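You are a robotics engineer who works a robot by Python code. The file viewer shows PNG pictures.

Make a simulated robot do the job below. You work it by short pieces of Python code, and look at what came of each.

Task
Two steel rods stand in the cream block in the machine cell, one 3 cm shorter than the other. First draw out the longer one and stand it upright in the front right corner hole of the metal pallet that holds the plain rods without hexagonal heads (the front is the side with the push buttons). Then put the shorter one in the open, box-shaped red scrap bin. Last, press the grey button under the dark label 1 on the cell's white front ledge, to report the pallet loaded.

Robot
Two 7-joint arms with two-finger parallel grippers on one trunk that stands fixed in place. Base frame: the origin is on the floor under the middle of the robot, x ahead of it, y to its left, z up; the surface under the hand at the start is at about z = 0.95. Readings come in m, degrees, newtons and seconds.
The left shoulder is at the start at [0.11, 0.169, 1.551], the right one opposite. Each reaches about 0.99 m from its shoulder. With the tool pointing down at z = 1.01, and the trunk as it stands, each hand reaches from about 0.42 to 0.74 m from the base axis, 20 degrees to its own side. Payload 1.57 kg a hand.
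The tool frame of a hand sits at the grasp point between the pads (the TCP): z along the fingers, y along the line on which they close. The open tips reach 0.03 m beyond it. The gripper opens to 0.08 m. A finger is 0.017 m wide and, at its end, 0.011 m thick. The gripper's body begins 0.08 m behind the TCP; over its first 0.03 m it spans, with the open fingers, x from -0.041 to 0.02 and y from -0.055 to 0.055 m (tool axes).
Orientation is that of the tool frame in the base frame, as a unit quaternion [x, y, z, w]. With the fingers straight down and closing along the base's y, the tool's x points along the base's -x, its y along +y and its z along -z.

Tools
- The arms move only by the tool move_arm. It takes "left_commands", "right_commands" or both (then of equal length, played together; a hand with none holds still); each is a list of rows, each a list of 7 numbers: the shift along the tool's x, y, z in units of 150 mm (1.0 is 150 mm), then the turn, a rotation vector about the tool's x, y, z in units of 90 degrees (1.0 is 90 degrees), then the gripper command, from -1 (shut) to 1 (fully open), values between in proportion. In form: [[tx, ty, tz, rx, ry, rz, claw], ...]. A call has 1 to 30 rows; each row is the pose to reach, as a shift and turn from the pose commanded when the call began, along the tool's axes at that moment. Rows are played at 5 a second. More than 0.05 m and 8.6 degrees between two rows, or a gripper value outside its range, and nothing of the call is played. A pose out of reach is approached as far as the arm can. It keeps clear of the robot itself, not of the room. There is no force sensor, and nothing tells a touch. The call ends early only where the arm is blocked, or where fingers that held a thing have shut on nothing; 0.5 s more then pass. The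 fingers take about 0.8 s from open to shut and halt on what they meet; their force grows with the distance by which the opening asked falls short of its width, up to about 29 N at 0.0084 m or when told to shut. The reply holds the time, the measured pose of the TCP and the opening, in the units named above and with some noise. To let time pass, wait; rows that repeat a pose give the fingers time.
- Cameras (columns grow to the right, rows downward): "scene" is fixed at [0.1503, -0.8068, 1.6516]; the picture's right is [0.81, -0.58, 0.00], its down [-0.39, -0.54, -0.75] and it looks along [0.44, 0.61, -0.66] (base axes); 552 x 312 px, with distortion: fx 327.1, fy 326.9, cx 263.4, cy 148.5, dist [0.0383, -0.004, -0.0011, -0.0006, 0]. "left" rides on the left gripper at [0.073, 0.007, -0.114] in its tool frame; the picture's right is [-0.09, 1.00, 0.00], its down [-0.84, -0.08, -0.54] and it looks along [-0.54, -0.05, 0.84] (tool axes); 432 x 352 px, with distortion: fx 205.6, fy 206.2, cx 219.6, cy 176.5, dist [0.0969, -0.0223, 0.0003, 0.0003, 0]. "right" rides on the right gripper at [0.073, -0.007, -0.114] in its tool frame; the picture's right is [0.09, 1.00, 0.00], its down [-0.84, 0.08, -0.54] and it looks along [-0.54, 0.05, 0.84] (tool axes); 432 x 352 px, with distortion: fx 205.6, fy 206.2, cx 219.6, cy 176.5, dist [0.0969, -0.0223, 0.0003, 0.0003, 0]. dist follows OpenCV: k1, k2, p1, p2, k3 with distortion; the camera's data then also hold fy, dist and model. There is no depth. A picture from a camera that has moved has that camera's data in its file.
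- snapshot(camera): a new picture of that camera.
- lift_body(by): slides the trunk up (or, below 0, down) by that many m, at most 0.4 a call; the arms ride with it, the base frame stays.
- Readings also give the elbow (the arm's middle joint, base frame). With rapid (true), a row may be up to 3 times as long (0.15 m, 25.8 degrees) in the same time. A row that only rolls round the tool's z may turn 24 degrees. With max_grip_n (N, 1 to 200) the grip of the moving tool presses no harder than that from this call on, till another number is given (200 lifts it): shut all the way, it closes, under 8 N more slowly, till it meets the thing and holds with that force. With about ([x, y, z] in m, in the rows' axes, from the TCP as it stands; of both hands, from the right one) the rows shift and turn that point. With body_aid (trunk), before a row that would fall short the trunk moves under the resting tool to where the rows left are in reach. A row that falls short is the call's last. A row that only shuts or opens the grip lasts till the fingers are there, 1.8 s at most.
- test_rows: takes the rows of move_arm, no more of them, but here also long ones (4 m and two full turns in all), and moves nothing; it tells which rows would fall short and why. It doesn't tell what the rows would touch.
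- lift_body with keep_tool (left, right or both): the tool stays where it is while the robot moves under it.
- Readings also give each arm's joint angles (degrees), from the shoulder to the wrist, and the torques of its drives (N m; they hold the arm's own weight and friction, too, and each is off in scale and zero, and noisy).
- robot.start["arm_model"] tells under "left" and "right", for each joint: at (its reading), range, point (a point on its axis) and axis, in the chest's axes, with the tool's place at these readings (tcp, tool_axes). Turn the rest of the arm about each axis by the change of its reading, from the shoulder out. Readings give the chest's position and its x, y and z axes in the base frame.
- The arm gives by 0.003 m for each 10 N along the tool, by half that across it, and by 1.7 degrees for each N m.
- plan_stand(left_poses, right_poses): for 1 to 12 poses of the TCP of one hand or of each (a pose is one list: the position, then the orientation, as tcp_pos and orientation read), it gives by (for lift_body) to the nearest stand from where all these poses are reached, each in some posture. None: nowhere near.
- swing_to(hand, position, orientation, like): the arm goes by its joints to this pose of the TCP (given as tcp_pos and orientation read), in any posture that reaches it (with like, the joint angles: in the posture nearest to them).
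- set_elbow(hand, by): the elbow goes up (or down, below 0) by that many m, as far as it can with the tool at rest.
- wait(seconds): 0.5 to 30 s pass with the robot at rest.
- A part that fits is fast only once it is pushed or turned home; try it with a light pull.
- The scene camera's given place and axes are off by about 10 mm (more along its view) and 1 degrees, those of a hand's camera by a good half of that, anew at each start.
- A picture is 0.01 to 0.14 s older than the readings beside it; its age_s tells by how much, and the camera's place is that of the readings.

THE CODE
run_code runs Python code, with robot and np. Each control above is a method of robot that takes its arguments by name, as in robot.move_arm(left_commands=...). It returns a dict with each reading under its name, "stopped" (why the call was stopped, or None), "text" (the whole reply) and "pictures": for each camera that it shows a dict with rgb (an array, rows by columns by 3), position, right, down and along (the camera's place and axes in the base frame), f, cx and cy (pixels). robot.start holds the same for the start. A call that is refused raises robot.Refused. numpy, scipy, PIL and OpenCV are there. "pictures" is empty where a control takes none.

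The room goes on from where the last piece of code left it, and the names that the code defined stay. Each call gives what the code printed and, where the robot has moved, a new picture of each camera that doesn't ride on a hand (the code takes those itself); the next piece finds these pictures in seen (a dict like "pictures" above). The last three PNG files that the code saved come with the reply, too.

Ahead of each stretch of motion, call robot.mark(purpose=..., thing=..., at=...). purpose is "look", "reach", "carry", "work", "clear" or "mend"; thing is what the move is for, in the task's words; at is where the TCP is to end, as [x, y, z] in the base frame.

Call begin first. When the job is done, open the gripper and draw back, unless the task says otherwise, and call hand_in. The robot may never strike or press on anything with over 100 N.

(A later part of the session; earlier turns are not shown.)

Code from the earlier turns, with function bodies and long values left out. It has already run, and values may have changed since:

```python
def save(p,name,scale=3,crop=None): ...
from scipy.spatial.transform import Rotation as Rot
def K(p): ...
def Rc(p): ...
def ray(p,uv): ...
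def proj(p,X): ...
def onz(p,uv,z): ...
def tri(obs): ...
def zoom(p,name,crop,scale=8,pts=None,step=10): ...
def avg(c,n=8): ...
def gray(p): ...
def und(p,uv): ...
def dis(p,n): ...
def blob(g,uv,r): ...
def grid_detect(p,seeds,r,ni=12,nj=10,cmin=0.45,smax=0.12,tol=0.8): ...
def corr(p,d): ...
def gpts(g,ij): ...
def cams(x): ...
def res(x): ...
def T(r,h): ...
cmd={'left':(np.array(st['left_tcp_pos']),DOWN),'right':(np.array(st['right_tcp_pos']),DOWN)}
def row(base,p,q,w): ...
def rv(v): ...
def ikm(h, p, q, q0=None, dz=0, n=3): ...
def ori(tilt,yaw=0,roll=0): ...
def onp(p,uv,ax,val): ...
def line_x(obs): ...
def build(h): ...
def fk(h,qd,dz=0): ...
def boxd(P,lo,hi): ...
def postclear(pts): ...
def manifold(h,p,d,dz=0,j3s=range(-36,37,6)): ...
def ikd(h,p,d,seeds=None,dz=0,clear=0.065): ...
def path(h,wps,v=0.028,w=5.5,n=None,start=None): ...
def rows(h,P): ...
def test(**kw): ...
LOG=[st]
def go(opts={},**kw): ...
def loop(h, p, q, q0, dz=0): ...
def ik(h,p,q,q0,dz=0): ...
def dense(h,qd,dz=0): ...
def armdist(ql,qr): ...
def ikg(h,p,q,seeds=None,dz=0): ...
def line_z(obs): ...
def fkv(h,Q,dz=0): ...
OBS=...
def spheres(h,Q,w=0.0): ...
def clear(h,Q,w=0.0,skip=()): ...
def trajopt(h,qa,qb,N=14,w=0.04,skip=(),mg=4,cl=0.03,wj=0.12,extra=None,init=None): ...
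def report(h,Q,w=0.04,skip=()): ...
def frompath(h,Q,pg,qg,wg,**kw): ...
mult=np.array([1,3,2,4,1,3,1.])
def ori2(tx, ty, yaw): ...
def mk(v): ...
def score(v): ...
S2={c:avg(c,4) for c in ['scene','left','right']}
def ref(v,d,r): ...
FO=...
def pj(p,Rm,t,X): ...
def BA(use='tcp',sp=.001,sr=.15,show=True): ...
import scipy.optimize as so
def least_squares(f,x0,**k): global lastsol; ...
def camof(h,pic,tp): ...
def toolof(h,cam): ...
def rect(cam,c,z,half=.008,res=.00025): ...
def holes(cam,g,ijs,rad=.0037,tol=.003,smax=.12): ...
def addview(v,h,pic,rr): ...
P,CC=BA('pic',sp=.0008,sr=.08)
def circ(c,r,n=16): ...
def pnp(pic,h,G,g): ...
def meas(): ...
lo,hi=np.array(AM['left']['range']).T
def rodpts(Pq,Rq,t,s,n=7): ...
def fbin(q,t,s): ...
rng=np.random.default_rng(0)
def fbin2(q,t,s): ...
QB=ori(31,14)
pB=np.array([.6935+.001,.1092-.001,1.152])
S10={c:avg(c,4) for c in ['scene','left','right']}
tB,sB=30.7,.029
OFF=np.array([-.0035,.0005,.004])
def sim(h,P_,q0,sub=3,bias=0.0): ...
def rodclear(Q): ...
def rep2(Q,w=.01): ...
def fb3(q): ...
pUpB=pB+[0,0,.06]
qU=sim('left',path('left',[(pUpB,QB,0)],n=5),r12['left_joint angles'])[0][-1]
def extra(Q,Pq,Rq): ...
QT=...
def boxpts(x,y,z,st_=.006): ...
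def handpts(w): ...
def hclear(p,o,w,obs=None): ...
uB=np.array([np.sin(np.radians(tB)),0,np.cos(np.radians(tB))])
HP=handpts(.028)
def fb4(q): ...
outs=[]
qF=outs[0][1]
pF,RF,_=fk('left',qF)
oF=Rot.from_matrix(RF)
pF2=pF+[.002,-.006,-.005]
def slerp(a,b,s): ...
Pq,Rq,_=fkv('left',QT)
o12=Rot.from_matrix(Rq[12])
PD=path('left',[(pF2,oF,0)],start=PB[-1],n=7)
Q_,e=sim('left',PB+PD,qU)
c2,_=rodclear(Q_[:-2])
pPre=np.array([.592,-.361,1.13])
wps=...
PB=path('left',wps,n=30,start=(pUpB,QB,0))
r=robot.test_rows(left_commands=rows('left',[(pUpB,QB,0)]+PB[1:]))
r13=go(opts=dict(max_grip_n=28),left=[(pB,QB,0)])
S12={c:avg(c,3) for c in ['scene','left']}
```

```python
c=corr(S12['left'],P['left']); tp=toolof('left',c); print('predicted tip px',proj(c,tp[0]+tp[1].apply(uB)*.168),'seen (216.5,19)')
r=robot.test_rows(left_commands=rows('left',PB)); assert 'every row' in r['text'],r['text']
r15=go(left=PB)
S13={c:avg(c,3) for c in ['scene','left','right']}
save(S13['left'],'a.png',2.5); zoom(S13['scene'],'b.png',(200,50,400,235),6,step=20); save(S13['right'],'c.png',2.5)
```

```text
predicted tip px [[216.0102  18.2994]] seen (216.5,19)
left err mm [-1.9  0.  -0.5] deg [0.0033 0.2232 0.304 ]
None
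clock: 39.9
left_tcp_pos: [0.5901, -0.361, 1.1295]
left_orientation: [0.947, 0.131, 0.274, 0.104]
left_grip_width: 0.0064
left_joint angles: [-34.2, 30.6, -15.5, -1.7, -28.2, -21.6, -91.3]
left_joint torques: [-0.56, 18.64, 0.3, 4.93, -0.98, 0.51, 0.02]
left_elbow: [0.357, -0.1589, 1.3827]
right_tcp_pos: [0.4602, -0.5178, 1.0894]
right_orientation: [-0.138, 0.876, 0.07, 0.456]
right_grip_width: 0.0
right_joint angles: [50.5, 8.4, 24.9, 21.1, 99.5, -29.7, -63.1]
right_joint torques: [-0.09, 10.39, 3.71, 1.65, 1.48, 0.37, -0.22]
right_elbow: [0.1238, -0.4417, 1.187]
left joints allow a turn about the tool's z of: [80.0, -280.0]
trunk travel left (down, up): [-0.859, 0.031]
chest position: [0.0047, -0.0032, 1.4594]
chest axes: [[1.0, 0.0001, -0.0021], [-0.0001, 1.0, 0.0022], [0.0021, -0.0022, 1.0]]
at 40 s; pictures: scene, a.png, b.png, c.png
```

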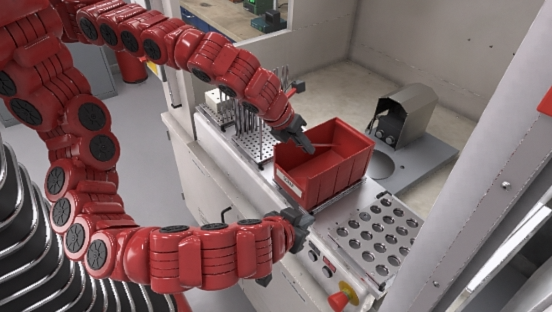

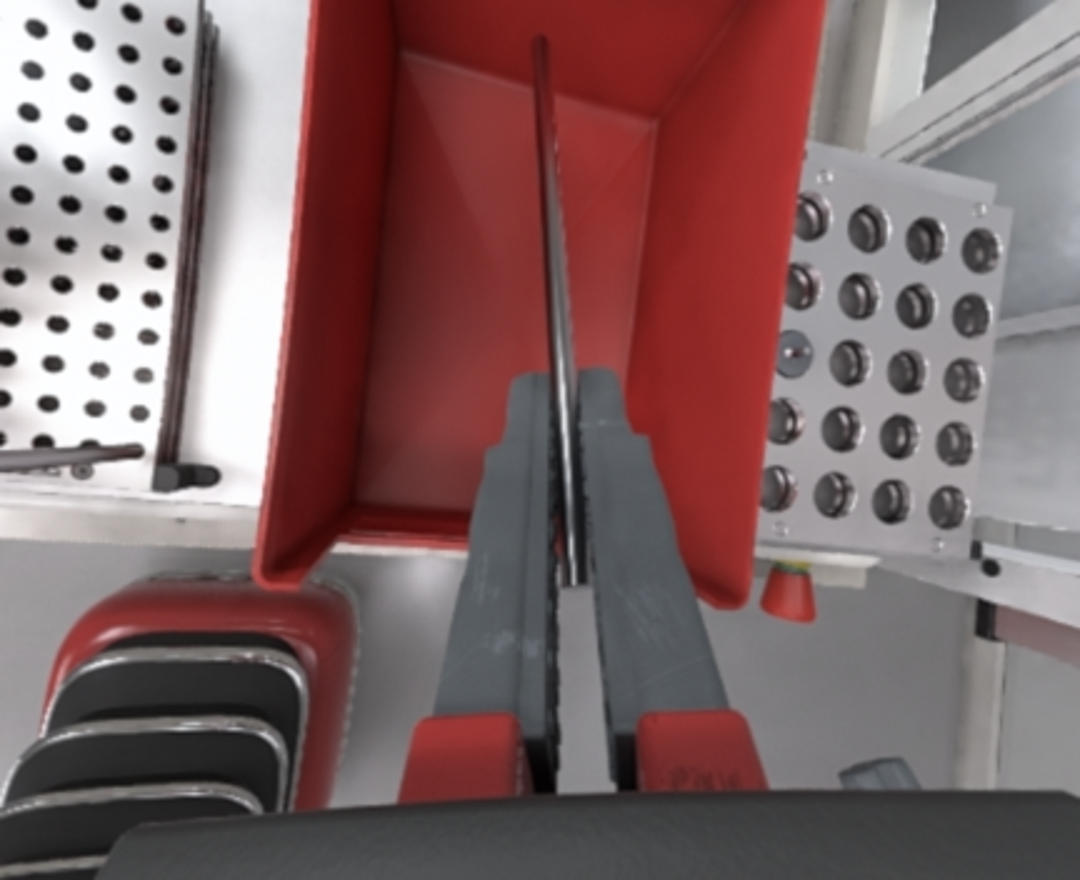

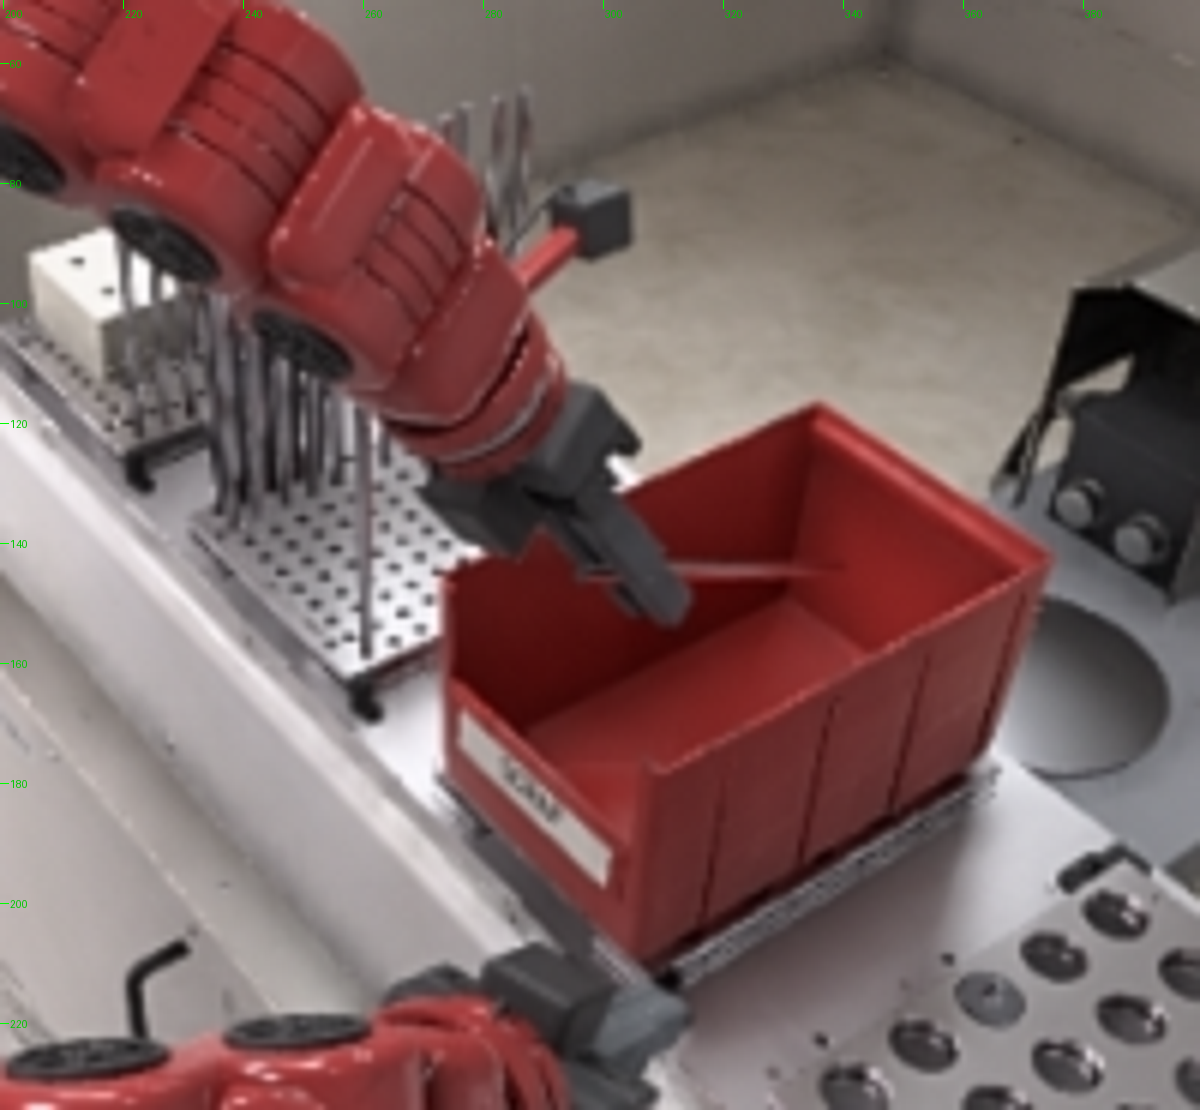

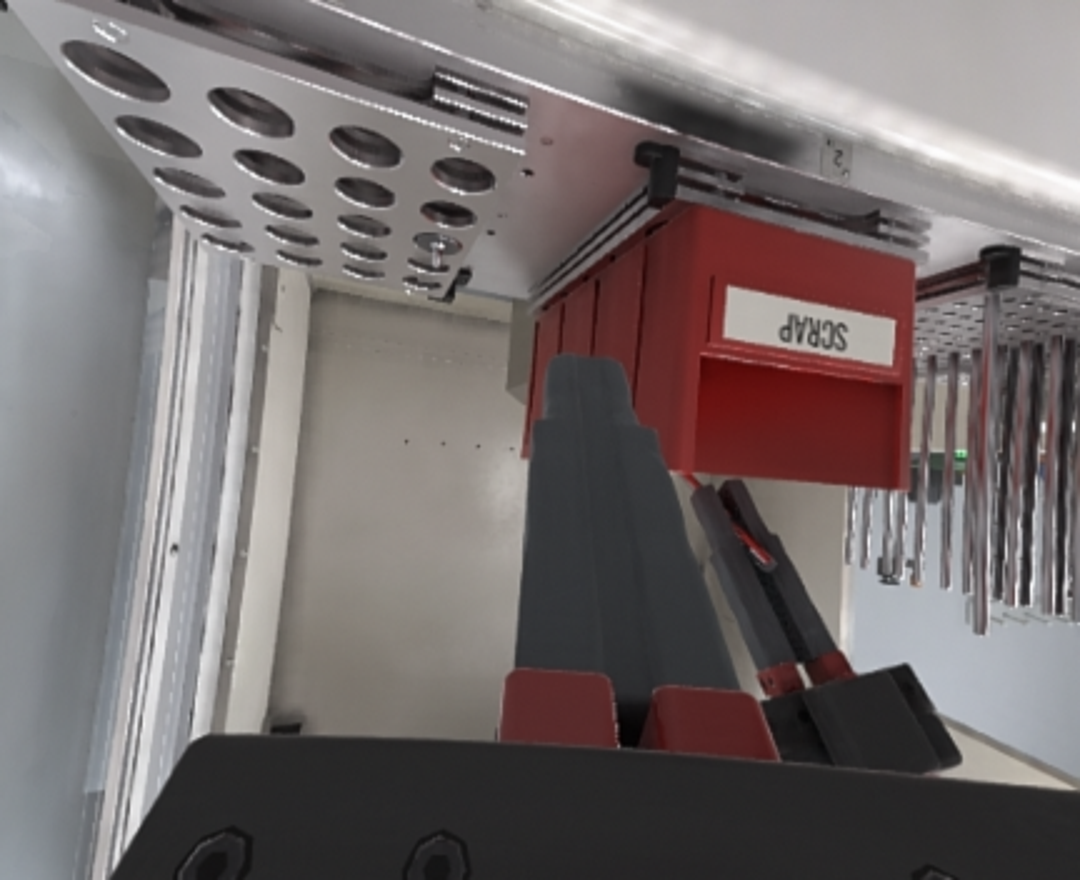

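```python
c=corr(S13['left'],P['left']); G=holes(c,P['g1'],[(i,j) for i in range(12) for j in range(4)]); print(len(G))
if len(G)>5: c=pnp(S13['left'],'left',G,P['g1'])
tp=toolof('left',c); tipB=tp[0]+tp[1].apply(uB)*.168; print('tool',tp[0],'tip',tipB,'top',tp[0]-tp[1].apply(uB)*.029)
print('floor BL',tri([(c,(161,20.5)),(CC['s'],(331,149)),(CC['r0'],(286.5,193.5))]),'BR',tri([(c,(261.5,48.5)),(CC['l6'],(105,157))]))
for d in (.06,.07,.075): print(d,hclear(tp[0]-[0,0,d],tp[1],.028))
CH=np.array(r15['chest position'])-OFF-[0,0,.073]; ql=np.array(r15['left_joint angles']); qrS=np.array(r15['right_joint angles'])
print({k:v.round(3) for k,v in clear('left',ql,.02).items() if v<.08},{k:v.round(3) for k,v in clear('right',qrS,.0).items() if v<.08})
p0=cmd['left'][0]-[0,0,.073]
oO=slerp(oF,o12,.45)
PO=path('left',[(p0+[-.02,.004,.07],oF,.03),(np.array([.53,-.335,1.185]),slerp(oF,oO,.6),.035),(np.array([.47,-.315,1.21]),oO,.04)],start=(p0,oF,.028),n=14)
Q_,e=sim('left',PO,ql); report('left',Q_,.04); print(e.max()); print([min(list(hclear(*w).values())+[.05]) for w in PO])
print([round(armdist(q_,qrS),3) for q_ in Q_])
```

```text
32
tool [ 0.5883 -0.3605  1.1294] tip [ 0.7372 -0.3525  1.052 ] top [ 0.5626 -0.3618  1.1427]
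floor BL (array([ 0.7708, -0.2958,  0.978 ]), [np.float64(0.0005628404481205509), np.float64(0.0011556480606853298), np.float64(0.0013853957242377511)]) BR (array([ 0.7692, -0.4256,  0.9814]), [np.float64(0.0004947989569088322), np.float64(0.0004947989569086083)])
0.06 {'binL': 0.024, 'binR': 0.035, 'binF': 0.025, 'binFL': 0.021, 'binFR': 0.034}
0.07 {'table': 0.044, 'binL': 0.016, 'binR': 0.034, 'binF': 0.019, 'binFL': 0.015, 'binFR': 0.031}
0.075 {'table': 0.039, 'binL': 0.011, 'binR': 0.031, 'binF': 0.017, 'binFL': 0.011, 'binFR': 0.027}
{'table': array([0.046]), 'binL': array([0.016]), 'binR': array([0.034]), 'binF': array([0.02]), 'binFL': array([0.009]), 'binFR': array([0.026])} {'table': array([0.039])}
[ 0.59  -0.361  1.065] tilt 34 az -13 [-33.  31. -16.  -2. -27. -22. -91.] binFL 0.014
[ 0.587 -0.361  1.081] tilt 34 az -13 [-31.  32. -18.  -2. -26. -22. -91.] binFL 0.018
[ 0.582 -0.359  1.101] tilt 34 az -13 [-28.  33. -20.  -3. -23. -23. -90.] binFL 0.024
[ 0.575 -0.358  1.12 ] tilt 34 az -13 [-25.  34. -23.  -2. -21. -24. -90.] binFL 0.031
[ 0.567 -0.355  1.138] tilt 35 az -13 [-21.  35. -26.  -2. -19. -25. -88.] binFL 0.033
[ 0.559 -0.351  1.152] tilt 36 az -13 [-16.  36. -29.  -2. -18. -25. -83.] binFL 0.034
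[ 0.551 -0.346  1.164] tilt 38 az -13 [-12.  36. -33.  -1. -18. -26. -78.] binFL 0.037
[ 0.543 -0.342  1.173] tilt 40 az -13 [ -8.  36. -36.  -0. -19. -27. -72.] binFL 0.043
[ 0.536 -0.341  1.183] tilt 41 az -11 [ -8.  35. -36.   1. -23. -29. -69.] binFL 0.051
[ 0.527 -0.327  1.187] tilt 41 az -8 [-13.  26. -36.   8. -52. -34. -80.] binFL 0.052
[ 0.506 -0.326  1.199] tilt 44 az -11 [-22.  22. -36.  13. -70. -34. -90.] binFL 0.069
[ 0.49  -0.321  1.205] tilt 45 az -10 [-27.  20. -36.  15. -77. -34. -92.] binFL 0.081
[ 0.477 -0.317  1.208] tilt 46 az -10 [-31.  20. -36.  16. -82. -34. -93.] binFL 0.091
[ 0.47  -0.315  1.21 ] tilt 47 az -10 [-33.  19. -36.  17. -85. -34. -93.] binFL 0.096
0.008990669434132424
[0.018, 0.024, 0.027, 0.029, 0.034, 0.036, 0.036, 0.04, 0.05, 0.05, 0.05, 0.05, 0.05, 0.05]
[np.float64(0.227), np.float64(0.23), np.float64(0.233), np.float64(0.234), np.float64(0.234), np.float64(0.233), np.float64(0.23), np.float64(0.224), np.float64(0.217), np.float64(0.184), np.float64(0.133), np.float64(0.106), np.float64(0.086), np.float64(0.077)]
at 40 s; pictures: none, as the robot has not moved
```

```python
robot.mark(purpose='carry',thing='the shorter steel rod, down into the red scrap bin',at=list(cmd['left'][0]-[0,0,.069]))
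r16=robot.lift_body(by=-0.069); LOG.append(r16); print(r16['text'])
dzz=r16['chest position'][2]-r15['chest position'][2]
for h in cmd: cmd[h]=(cmd[h][0]+[0,0,dzz],cmd[h][1])
S14={c:avg(c,3) for c in ['scene','left','right']}
save(S14['left'],'a.png',2.5); save(S14['right'],'c.png',2.5)
CH=np.array(r16['chest position'])-OFF; ql=np.array(r16['left_joint angles']); qrS=np.array(r16['right_joint angles']); p0=cmd['left'][0]
for end,s in [((.58,-.34,1.22),.45),((.56,-.34,1.22),.7),((.58,-.36,1.2),.3),((.56,-.35,1.23),.9)]:
    oO=slerp(oF,o12,s)
    PO=path('left',[(p0+[-.003,.0,.05],slerp(oF,oO,.25),.03),(np.array(end),oO,.04)],start=(p0,oF,.028),n=10)
    Q_,e=sim('left',PO,ql); print(end,s,e.max().round(4),np.round(Q_[-1]),[min(list(hclear(*w).values())+[.05]) for w in PO],round(min(armdist(q_,qrS) for q_ in Q_),3)); test(left=PO)
```

```text
clock: 41.4
left_tcp_pos: [0.5892, -0.3609, 1.06]
left_orientation: [0.947, 0.13, 0.274, 0.105]
left_grip_width: 0.0064
left_joint angles: [-33.8, 30.5, -15.7, -1.6, -28.4, -21.7, -91.2]
left_joint torques: [0.32, 18.31, 0.22, 4.86, -1.0, 0.55, 0.01]
left_elbow: [0.3591, -0.162, 1.3111]
right_tcp_pos: [0.4578, -0.5176, 1.0203]
right_orientation: [-0.138, 0.876, 0.07, 0.456]
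right_grip_width: 0.0
right_joint angles: [50.1, 8.4, 25.1, 21.0, 99.8, -29.6, -63.4]
right_joint torques: [-0.35, 9.81, 3.82, 1.85, 1.46, 0.35, -0.23]
right_elbow: [0.1265, -0.4454, 1.1227]
trunk travel left (down, up): [-0.79, 0.1]
chest position: [0.003, -0.0028, 1.3899]
chest axes: [[1.0, 0.0, -0.002], [0.0, 1.0, 0.0021], [0.002, -0.0021, 1.0]]
(0.58, -0.34, 1.22) 0.45 0.0 [-15.  30. -31.   6. -41. -30. -70.] [0.021, 0.026, 0.031, 0.037, 0.044, 0.05, 0.05, 0.05, 0.05, 0.05] 0.22
every row is in reach
(0.56, -0.34, 1.22) 0.7 0.0 [-19.  27. -33.   7. -59. -31. -57.] [0.021, 0.026, 0.032, 0.039, 0.05, 0.05, 0.05, 0.05, 0.05, 0.05] 0.178
every row is in reach
(0.58, -0.36, 1.2) 0.3 0.0 [-22.  32. -26.   3. -32. -29. -76.] [0.02, 0.025, 0.029, 0.035, 0.038, 0.05, 0.05, 0.05, 0.05, 0.05] 0.226
every row is in reach
(0.56, -0.35, 1.23) 0.9 0.0 [-31.  27. -26.   8. -65. -32. -46.] [0.022, 0.026, 0.033, 0.041, 0.05, 0.05, 0.05, 0.05, 0.05, 0.05] 0.155
every row is in reach
at 41 s; pictures: scene, a.png, c.png
```

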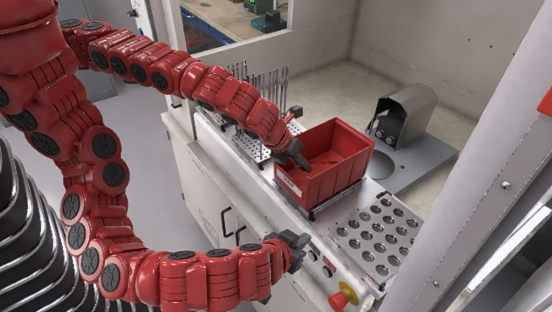

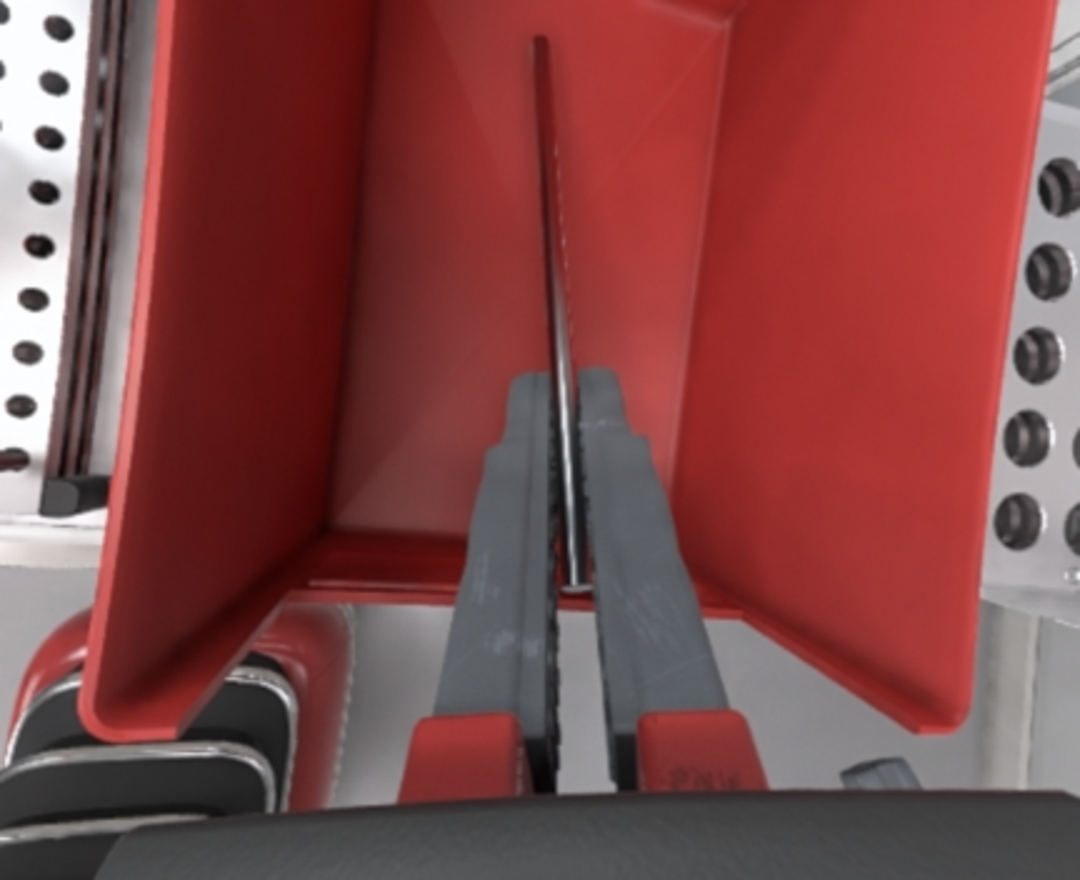

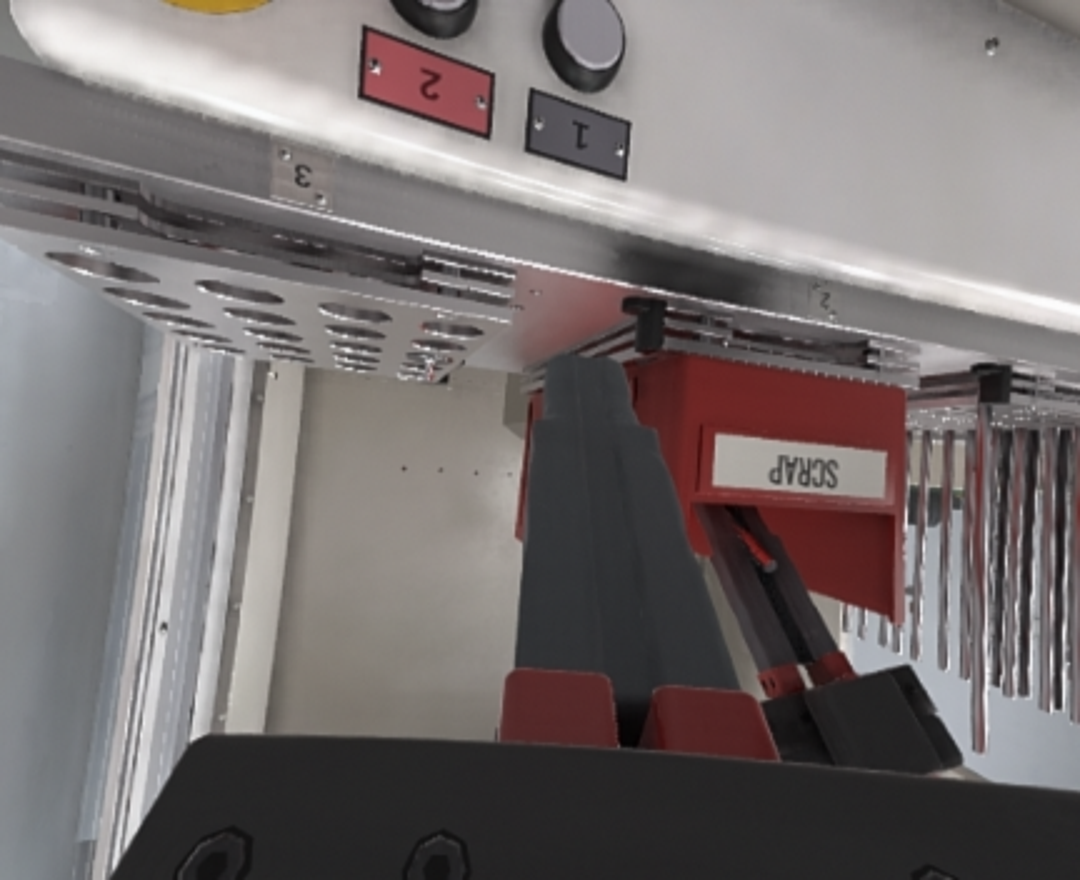

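```python
c=corr(S14['left'],P['left']); tp=toolof('left',c); print(tp[0],tp[0]+tp[1].apply(uB)*.168)
print('front floor edge',onz(c,(131,211),.979),onz(c,(186,214),.979),'back',onz(c,(291,8),.979))
d=np.array([.021,-.002,0.001])
print(hclear(tp[0]+d,tp[1],.028))
PI=path('left',[(p0+d,oF,0)],n=3); Q_,e=sim('left',PI,ql); print(Q_,e); test(left=PI)
oO=slerp(oF,o12,.6)
PO=path('left',[(p0+d+[-.005,.0,.05],slerp(oF,oO,.25),.03),(np.array([.57,-.345,1.22]),oO,.04)],start=(p0+d,oF,.028),n=10)
print([min(list(hclear(w[0]+tp[0]-p0,*w[1:]).values())+[.05]) for w in PO]); test(left=PI+PO)
```

```text
[ 0.5894 -0.3608  1.0622] [ 0.7383 -0.3532  0.9849]
front floor edge [ 0.5534 -0.2961  0.979 ] [ 0.5537 -0.3456  0.979 ] back [ 0.7723 -0.4292  0.979 ]
{'binL': 0.015, 'binR': 0.028, 'binF': 0.04, 'binFL': 0.008, 'binFR': 0.024}
[[ -37.6554   30.3955  -12.6829   -1.3423  -27.8942  -21.6264  -94.1123]
 [ -44.6049   30.0161   -7.3615   -0.7643  -26.8131  -21.4261  -98.3425]
 [ -50.3045   29.8784   -3.1669   -0.5504  -25.7192  -21.1289 -101.2422]] [0.0001 0.0004 0.0012]
every row is in reach
[0.015, 0.029, 0.035, 0.037, 0.05, 0.05, 0.05, 0.05, 0.05, 0.05]
every row is in reach
at 41 s; pictures: scene
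```

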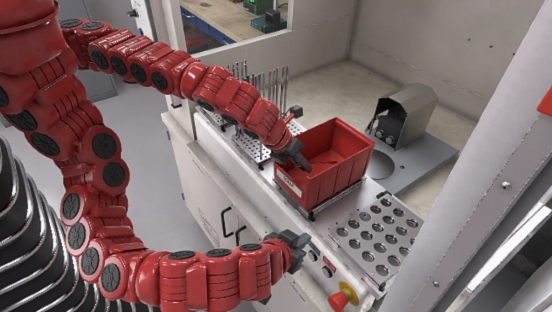

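```python
d=np.array([.019,-.003,0.0])
robot.mark(purpose='carry',thing='the shorter steel rod, down into the red scrap bin',at=list(p0+d))
r17=go(left=path('left',[(p0+d,oF,0)],n=4))
assert 'out of reach' not in r17['text'] and r17['stopped'] is None
pe=np.array([.57,-.345,1.22])
PO=[(p0+d,oF,.028)]+path('left',[(p0+d+[-.008,.0,.05],slerp(oF,oO,.25),.03),(pe,oO,.045)],start=(p0+d,oF,.028),n=9)
r=robot.test_rows(left_commands=rows('left',PO)); assert 'every row' in r['text'],r['text']
robot.mark(purpose='clear',thing='the shorter steel rod, lying in the red scrap bin',at=list(pe))
r18=go(left=PO)
S15={c:avg(c,4) for c in ['scene','left','right']}
save(S15['left'],'a.png',2.5); zoom(S15['right'],'b.png',(135,0,285,180),6)
```

```text
left err mm [-4.  -0.7 -0.5] deg [0.0033 0.2232 0.304 ]
None
clock: 43.0
left_tcp_pos: [0.607, -0.3647, 1.06]
left_orientation: [0.947, 0.131, 0.274, 0.104]
left_grip_width: 0.0064
left_joint angles: [-52.4, 28.3, -2.1, 2.0, -24.9, -22.8, -103.5]
left_joint torques: [0.09, 22.29, 0.12, 1.13, -0.73, 1.37, -0.02]
left_elbow: [0.3479, -0.1742, 1.2888]
right_tcp_pos: [0.458, -0.5178, 1.0198]
right_orientation: [-0.138, 0.876, 0.07, 0.456]
right_grip_width: 0.0
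right_joint angles: [50.2, 8.4, 25.1, 21.0, 99.9, -29.7, -63.0]
right_joint torques: [0.58, 10.12, 4.03, 2.09, 1.54, 0.37, -0.22]
right_elbow: [0.1254, -0.4436, 1.121]
left joints allow a turn about the tool's z of: [70.0, -270.0]
trunk travel left (down, up): [-0.79, 0.1]
chest position: [0.0019, -0.0027, 1.3887]
chest axes: [[1.0, 0.0, -0.0021], [0.0, 1.0, 0.0023], [0.0021, -0.0023, 1.0]]
left err mm [-2.3  1.2 -1. ] deg [ 0.0817  0.2032 -0.0375]
None
clock: 45.9
left_tcp_pos: [0.5677, -0.3438, 1.219]
left_orientation: [0.818, 0.389, 0.357, 0.23]
left_grip_width: 0.0463
left_joint angles: [-62.3, 23.4, -2.1, 16.1, -42.9, -32.9, -84.4]
left_joint torques: [-0.64, 17.43, 0.2, 3.63, -1.0, 0.56, -0.05]
left_elbow: [0.2764, -0.1858, 1.2718]
right_tcp_pos: [0.4606, -0.5167, 1.0193]
right_orientation: [-0.138, 0.876, 0.07, 0.456]
right_grip_width: 0.0
right_joint angles: [50.1, 8.4, 25.1, 21.0, 99.8, -29.7, -63.0]
right_joint torques: [0.33, 10.35, 3.97, 1.66, 1.57, 0.36, -0.17]
right_elbow: [0.1254, -0.4436, 1.121]
left joints allow a turn about the tool's z of: [90.0, -250.0]
trunk travel left (down, up): [-0.79, 0.1]
chest position: [0.0015, -0.0027, 1.3887]
chest axes: [[1.0, 0.0, -0.0018], [0.0, 1.0, 0.0022], [0.0018, -0.0022, 1.0]]
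at 46 s; pictures: scene, a.png, b.png
```

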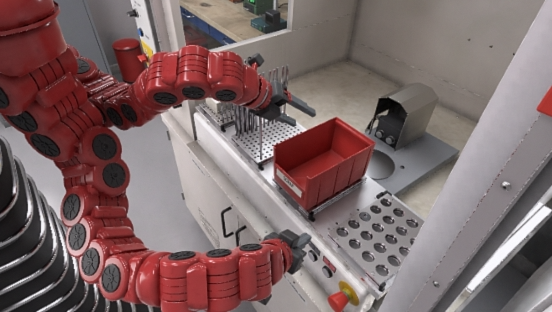

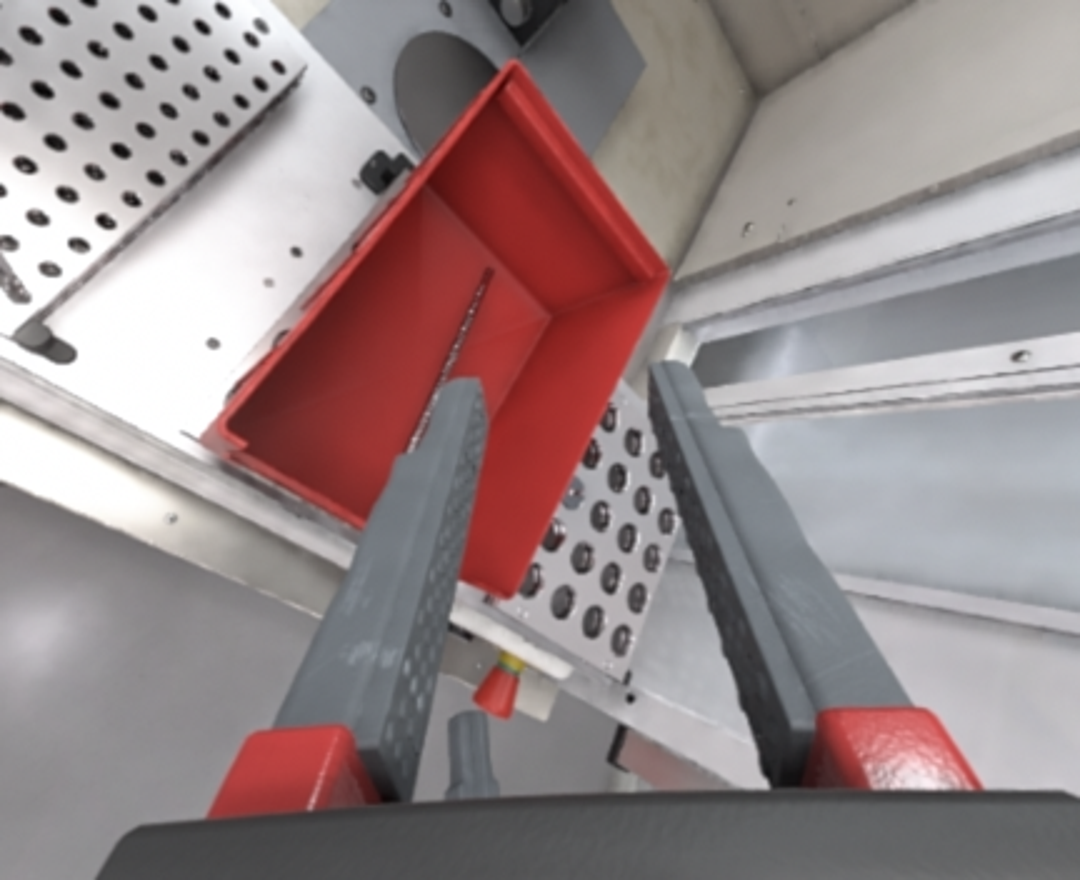

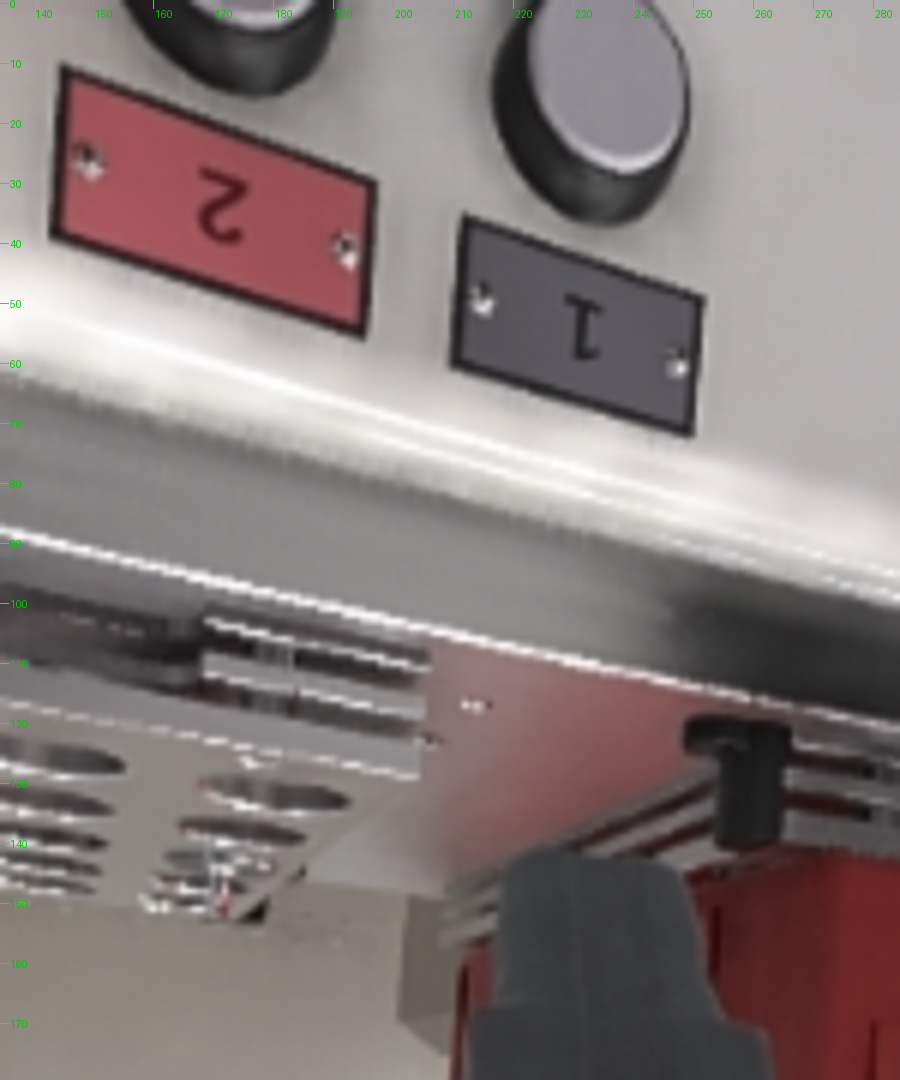

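```python
addview('r15','right',S15['right'],r18)
FO['btn1'].append(('r15',(235.7,12.3),.7))
FO['l1a']=[('r15',(211.3,34.7),.4),('r2',(243.5,87.6),.5)]
FO['l1b']=[('r15',(209.2,60.7),.4),('r2',(244,93.2),.5),('r0',(202.3,72.6),.7)]
FO['l1c']=[('r15',(250.2,72.5),.4),('r2',(273.2,103.3),.5),('r0',(222.6,74.7),.7),('s',(308.8,239.4),.6)]
FO['l2a']=[('r15',(144.5,9.8),.4),('r2',(203.8,72.6),.5),('s',(334.3,272.5),.6)]
FO['l2b']=[('r15',(142.5,39.2),.4),('r2',(202.6,78),.5),('r0',(174.4,69.5),.7)]
FO['l2c']=[('r15',(195.6,56.2),.4),('r2',(235.5,90.2),.5),('r0',(196.6,71.7),.7),('s',(323.2,255.3),.6)]
FO['th1'].append(('r15',(206,122.5),.6))
P,CC=BA('pic',sp=.0008,sr=.08)
BT=P['btn1']; c=CC['r15']
for uv in [(222.4,9),(249,16),(238,28.3),(216.6,15),(235,37)]: print(uv,(onp(c,uv,0,BT[0])-BT)*1000,(onp(c,uv,0,P['l1a'][0]+.001)-BT)*1000)
tp=toolof('left',corr(S10['left'],P['left']))
X=np.array([[sx*.0085,sy*y,.03] for sx in (-1,1) for sy in (-1,1) for y in (.02,.031)])
zoom(S10['right'],'a.png',(355,245,415,290),14,pts=proj(CC['r6'],tp[0]+tp[1].apply(X)))
tp=toolof('right',c); X=np.array([[sx*.0085,y,.03] for sx in (-1,1) for y in (-.011,0,.011)])
zoom(S15['right'],'b.png',(200,125,270,185),12,pts=proj(c,tp[0]+tp[1].apply(X)))
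def circx(c_,r,n=16): a=np.linspace(0,2*np.pi,n,endpoint=False); return c_+r*np.c_[0*a,np.cos(a),np.sin(a)]
zoom(S2['right'],'c.png',(235,70,280,110),20,pts=proj(CC['r2'],circx(BT,.0115)))
```

```text
pic chi2 225.85547703226925 860
scene [-3.34  2.48 -4.41  0.75 -0.07 -0.48] [2.4 2.2 2.8]
left [-4.16 -4.78 11.37 -0.18 -0.24  0.07] [0.2 1.1 1. ]
right [-4.99  0.52 13.01 -0.19 -0.61 -0.08] [1.4 1.2 1.4]
g1 [ 0.5678 -0.2012  0.9721 -0.0006  0.0171  0.0159] [0.8 0.7 1. ]
g2 [ 0.568   0.031   0.9722 -0.0018  0.0171  0.016 ] [0.9 0.5 1. ]
g3 [ 0.5961  0.1101  1.0185 -0.0003  0.0319  0.04  ] [0.9 0.5 1. ]
pad [ 0.0322 -0.068   0.0013  0.0013] [2.3 1.3 0.5]
vl0 [-0.42  0.1   0.28 -0.    0.02  0.02] [0.6 0.5 0.6]
vr0 [ 0.09  0.91 -0.4   0.05  0.01  0.02] [0.6 0.6 0.7]
vl1 [ 0.45  0.63  0.57  0.03 -0.04 -0.03] [0.5 0.5 0.5]
vr1 [-0.12  0.52  0.05  0.03  0.    0.02] [0.7 0.6 0.7]
vl2 [ 0.59 -0.33 -0.11 -0.04 -0.02  0.  ] [0.5 0.5 0.5]
vr2 [-0.23 -0.43 -0.18 -0.03  0.01  0.  ] [0.6 0.5 0.7]
vl3 [-0.41 -0.06  0.04 -0.    0.05 -0.07] [0.4 0.5 0.5]
vr3 [ 0.22 -0.88  0.06 -0.02 -0.01 -0.05] [0.8 0.6 0.7]
vl5 [-0.54 -0.49 -0.24 -0.02  0.01 -0.  ] [0.5 0.5 0.5]
vl6 [ 0.45  0.42 -0.56  0.01 -0.03  0.06] [0.6 0.6 0.5]
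vr6 [ 0.2  -0.96  0.32  0.02 -0.03 -0.06] [0.7 0.6 0.6]
vr15 [-0.2   0.53  0.17  0.01 -0.    0.03] [0.7 0.5 0.6]
Atop [0.593  0.1125 1.2097] [1.  0.5 1.1]
Btop [0.6942 0.1068 1.1816] [1.1 0.5 1.2]
fs [0.8508 0.4197 0.7437] [3.  3.3 4.7]
bolt [ 1.151  -0.2185  0.8209] [4.9 2.4 4.3]
btn1 [ 0.5198 -0.5006  0.8751] [1.2 1.4 1.5]
btn2 [ 0.5192 -0.5555  0.8786] [1.4 1.5 3.2]
scr [ 0.503  -0.49    0.7868] [1.4 1.7 4. ]
th1 [ 0.602  -0.4971  0.9504] [1.1 1.3 1.2]
th2 [ 0.6807 -0.4971  0.9504] [1.4 1.4 1.5]
l1a [ 0.5271 -0.5193  0.8954] [1.3 1.4 1.4]
l1b [ 0.5276 -0.5195  0.9178] [1.2 1.4 1.3]
l1c [ 0.5272 -0.4779  0.9176] [1.2 1.4 1.3]
l2a [ 0.5272 -0.5751  0.8952] [1.3 1.5 1.4]
l2b [ 0.5279 -0.5752  0.9174] [1.3 1.5 1.3]
l2c [ 0.5277 -0.5319  0.9174] [1.2 1.4 1.3]
(222.4, 9) [  0.     -12.6588   1.6413] [  8.303 -10.084  -5.582]
(249, 16) [ 0.     13.0366 -1.4523] [ 8.303  16.8416 -8.8237]
(238, 28.3) [ 0.      3.2913 12.4208] [8.303  6.6297 5.7136]
(216.6, 15) [  0.     -17.4373   8.2948] [  8.303  -15.0913   1.39  ]
(235, 37) [ 0.      1.0912 20.6138] [ 8.303   4.3242 14.2989]
at 46 s; pictures: a.png, b.png, c.png
```

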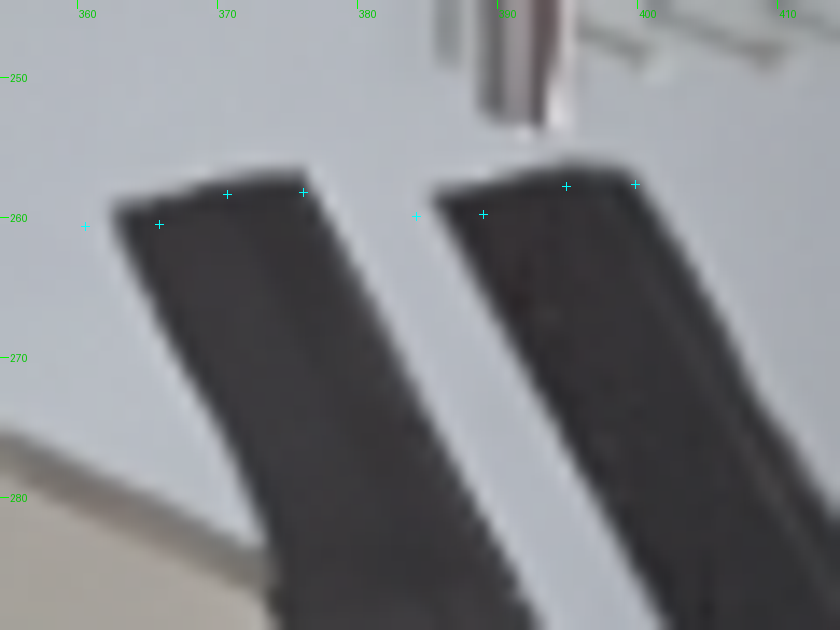

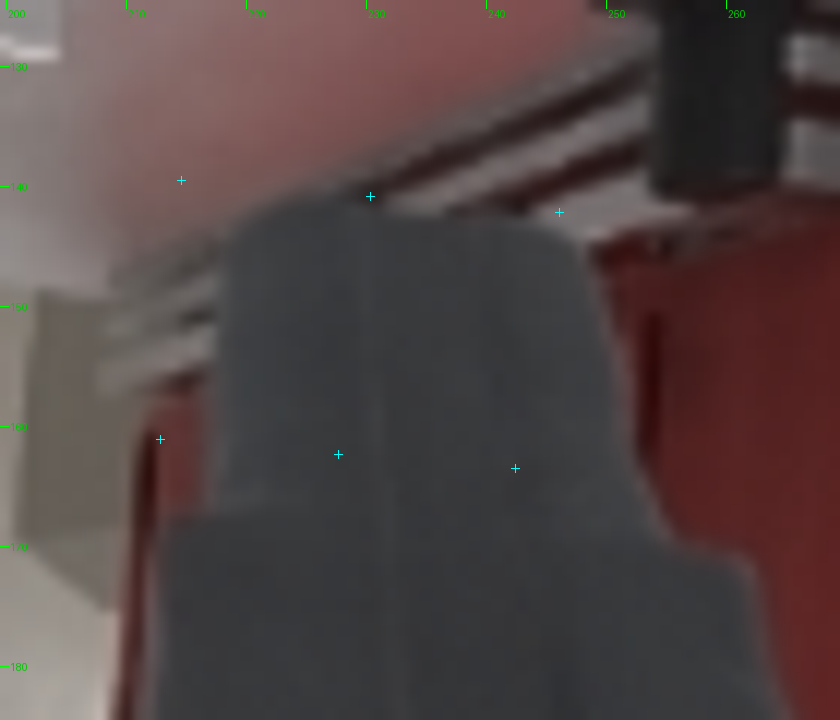

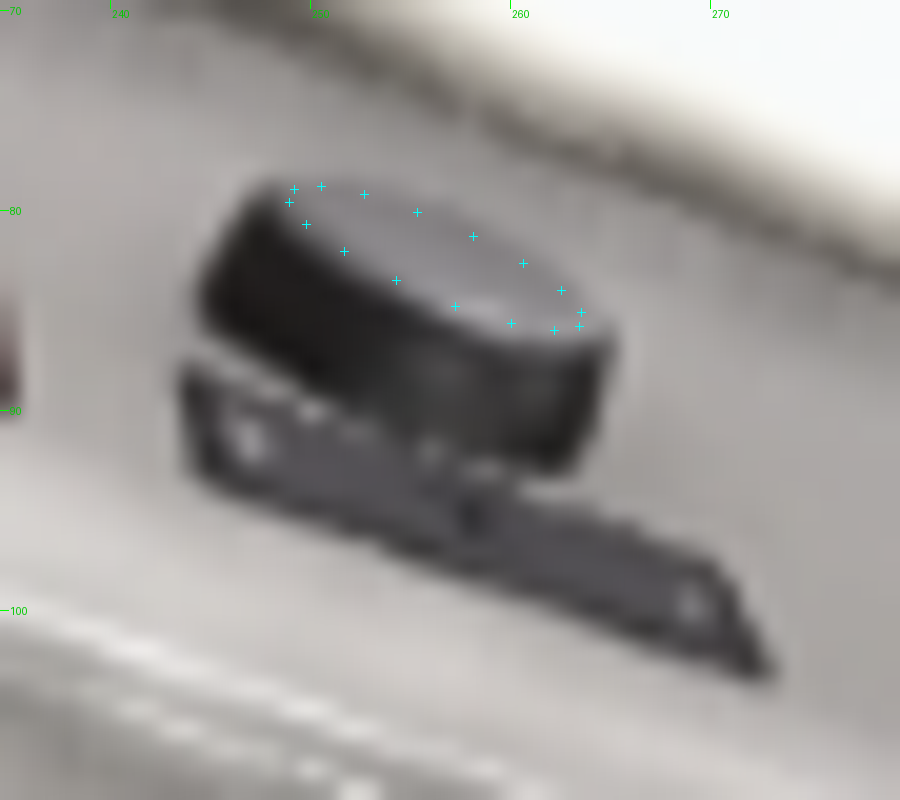

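```python
tpR=toolof('right',CC['r15']); offR=cmd['right'][0]-tpR[0]; print(offR)
oP=ori(65,0); EDGE=np.array([-.0085,0,.031])
pT=BT+[0,0,.0025]-oP.apply(EDGE)+offR; pP=pT-[.016,0,0]
PP=path('right',[(np.array([.452,-.505,.92]),ori(63,4),0),(pP,oP,0)],v=.022)
Q_,e=sim('right',PP,r18['right_joint angles']); report('right',Q_,0); print(e.max(),min(armdist(r18['left_joint angles'],q_) for q_ in Q_))
r=robot.test_rows(right_commands=rows('right',PP+[(pT+[.008,0,0],oP,0)])); assert 'every row' in r['text'],r['text']
robot.mark(purpose='reach',thing='the grey button under the dark label 1',at=list(pP))
r19=go(right=PP)
S16={c:avg(c,6) for c in ['scene','left','right']}
c=corr(S16['right'],P['right']); tp=toolof('right',c); print(tp[0]+tp[1].apply(EDGE)-BT)
zoom(S16['right'],'a.png',(120,100,300,230),7,pts=list(proj(c,circx(BT,.013)))+[proj(c,P[k])[0] for k in ('l1a','l1b','l1c','l2a','l2b','l2c')])
zoom(S16['scene'],'b.png',(270,225,350,290),12)
```

```text
[ 0.001  -0.001  -0.0011]
[ 0.458 -0.519  1.013] tilt 56 az 17 [ 50.   8.  25.  21. 100. -29. -63.] table 0.039
[ 0.456 -0.516  0.998] tilt 57 az 14 [ 51.   7.  25.  21. 100. -28. -64.] table 0.036
[ 0.454 -0.513  0.979] tilt 59 az 12 [ 51.   6.  24.  21. 100. -26. -65.] table 0.037
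[ 0.453 -0.51   0.96 ] tilt 60 az 9 [ 51.   4.  23.  21. 100. -24. -67.] table 0.037
[ 0.452 -0.507  0.941] tilt 62 az 6 [ 51.   3.  22.  21.  99. -23. -69.] table 0.037
[ 0.452 -0.505  0.921] tilt 63 az 4 [ 51.   3.  21.  21.  99. -21. -72.] table 0.037
[ 0.458 -0.503  0.902] tilt 64 az 2 [ 49.   2.  19.  20.  98. -20. -75.] table 0.031
[ 0.468 -0.502  0.889] tilt 65 az 1 [ 48.   2.  17.  19.  97. -19. -78.] table 0.021
[ 0.473 -0.502  0.882] tilt 65 az -0 [ 47.   2.  17.  19.  96. -19. -79.] table 0.016
8.579266009876497e-07 0.13533163581034138
right err mm [ 0.2634  0.6526 -0.4728] deg [-0.4479 -0.1883 -0.1495]
None
clock: 49.0
left_tcp_pos: [0.5673, -0.3439, 1.2192]
left_orientation: [0.818, 0.387, 0.358, 0.23]
left_grip_width: 0.0463
left_joint angles: [-62.3, 23.4, -2.1, 16.0, -42.9, -32.9, -84.3]
left_joint torques: [-0.12, 17.6, 0.22, 3.84, -0.95, 0.55, 0.0]
left_elbow: [0.2764, -0.1858, 1.2718]
right_tcp_pos: [0.4733, -0.5009, 0.8815]
right_orientation: [-0.001, 0.843, -0.004, 0.539]
right_grip_width: 0.0
right_joint angles: [48.6, 2.4, 15.8, 19.1, 94.7, -18.9, -79.3]
right_joint torques: [0.19, 7.91, 3.37, 3.59, 1.39, 0.2, -0.13]
right_elbow: [0.1186, -0.3552, 1.0152]
right joints allow a turn about the tool's z of: [270.0, -90.0]
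trunk travel left (down, up): [-0.79, 0.1]
chest position: [0.0014, -0.0024, 1.3887]
chest axes: [[1.0, 0.0, -0.0017], [0.0, 1.0, 0.002], [0.0017, -0.002, 1.0]]
[-0.0158 -0.0011  0.002 ]
at 49 s; pictures: scene, a.png, b.png
```

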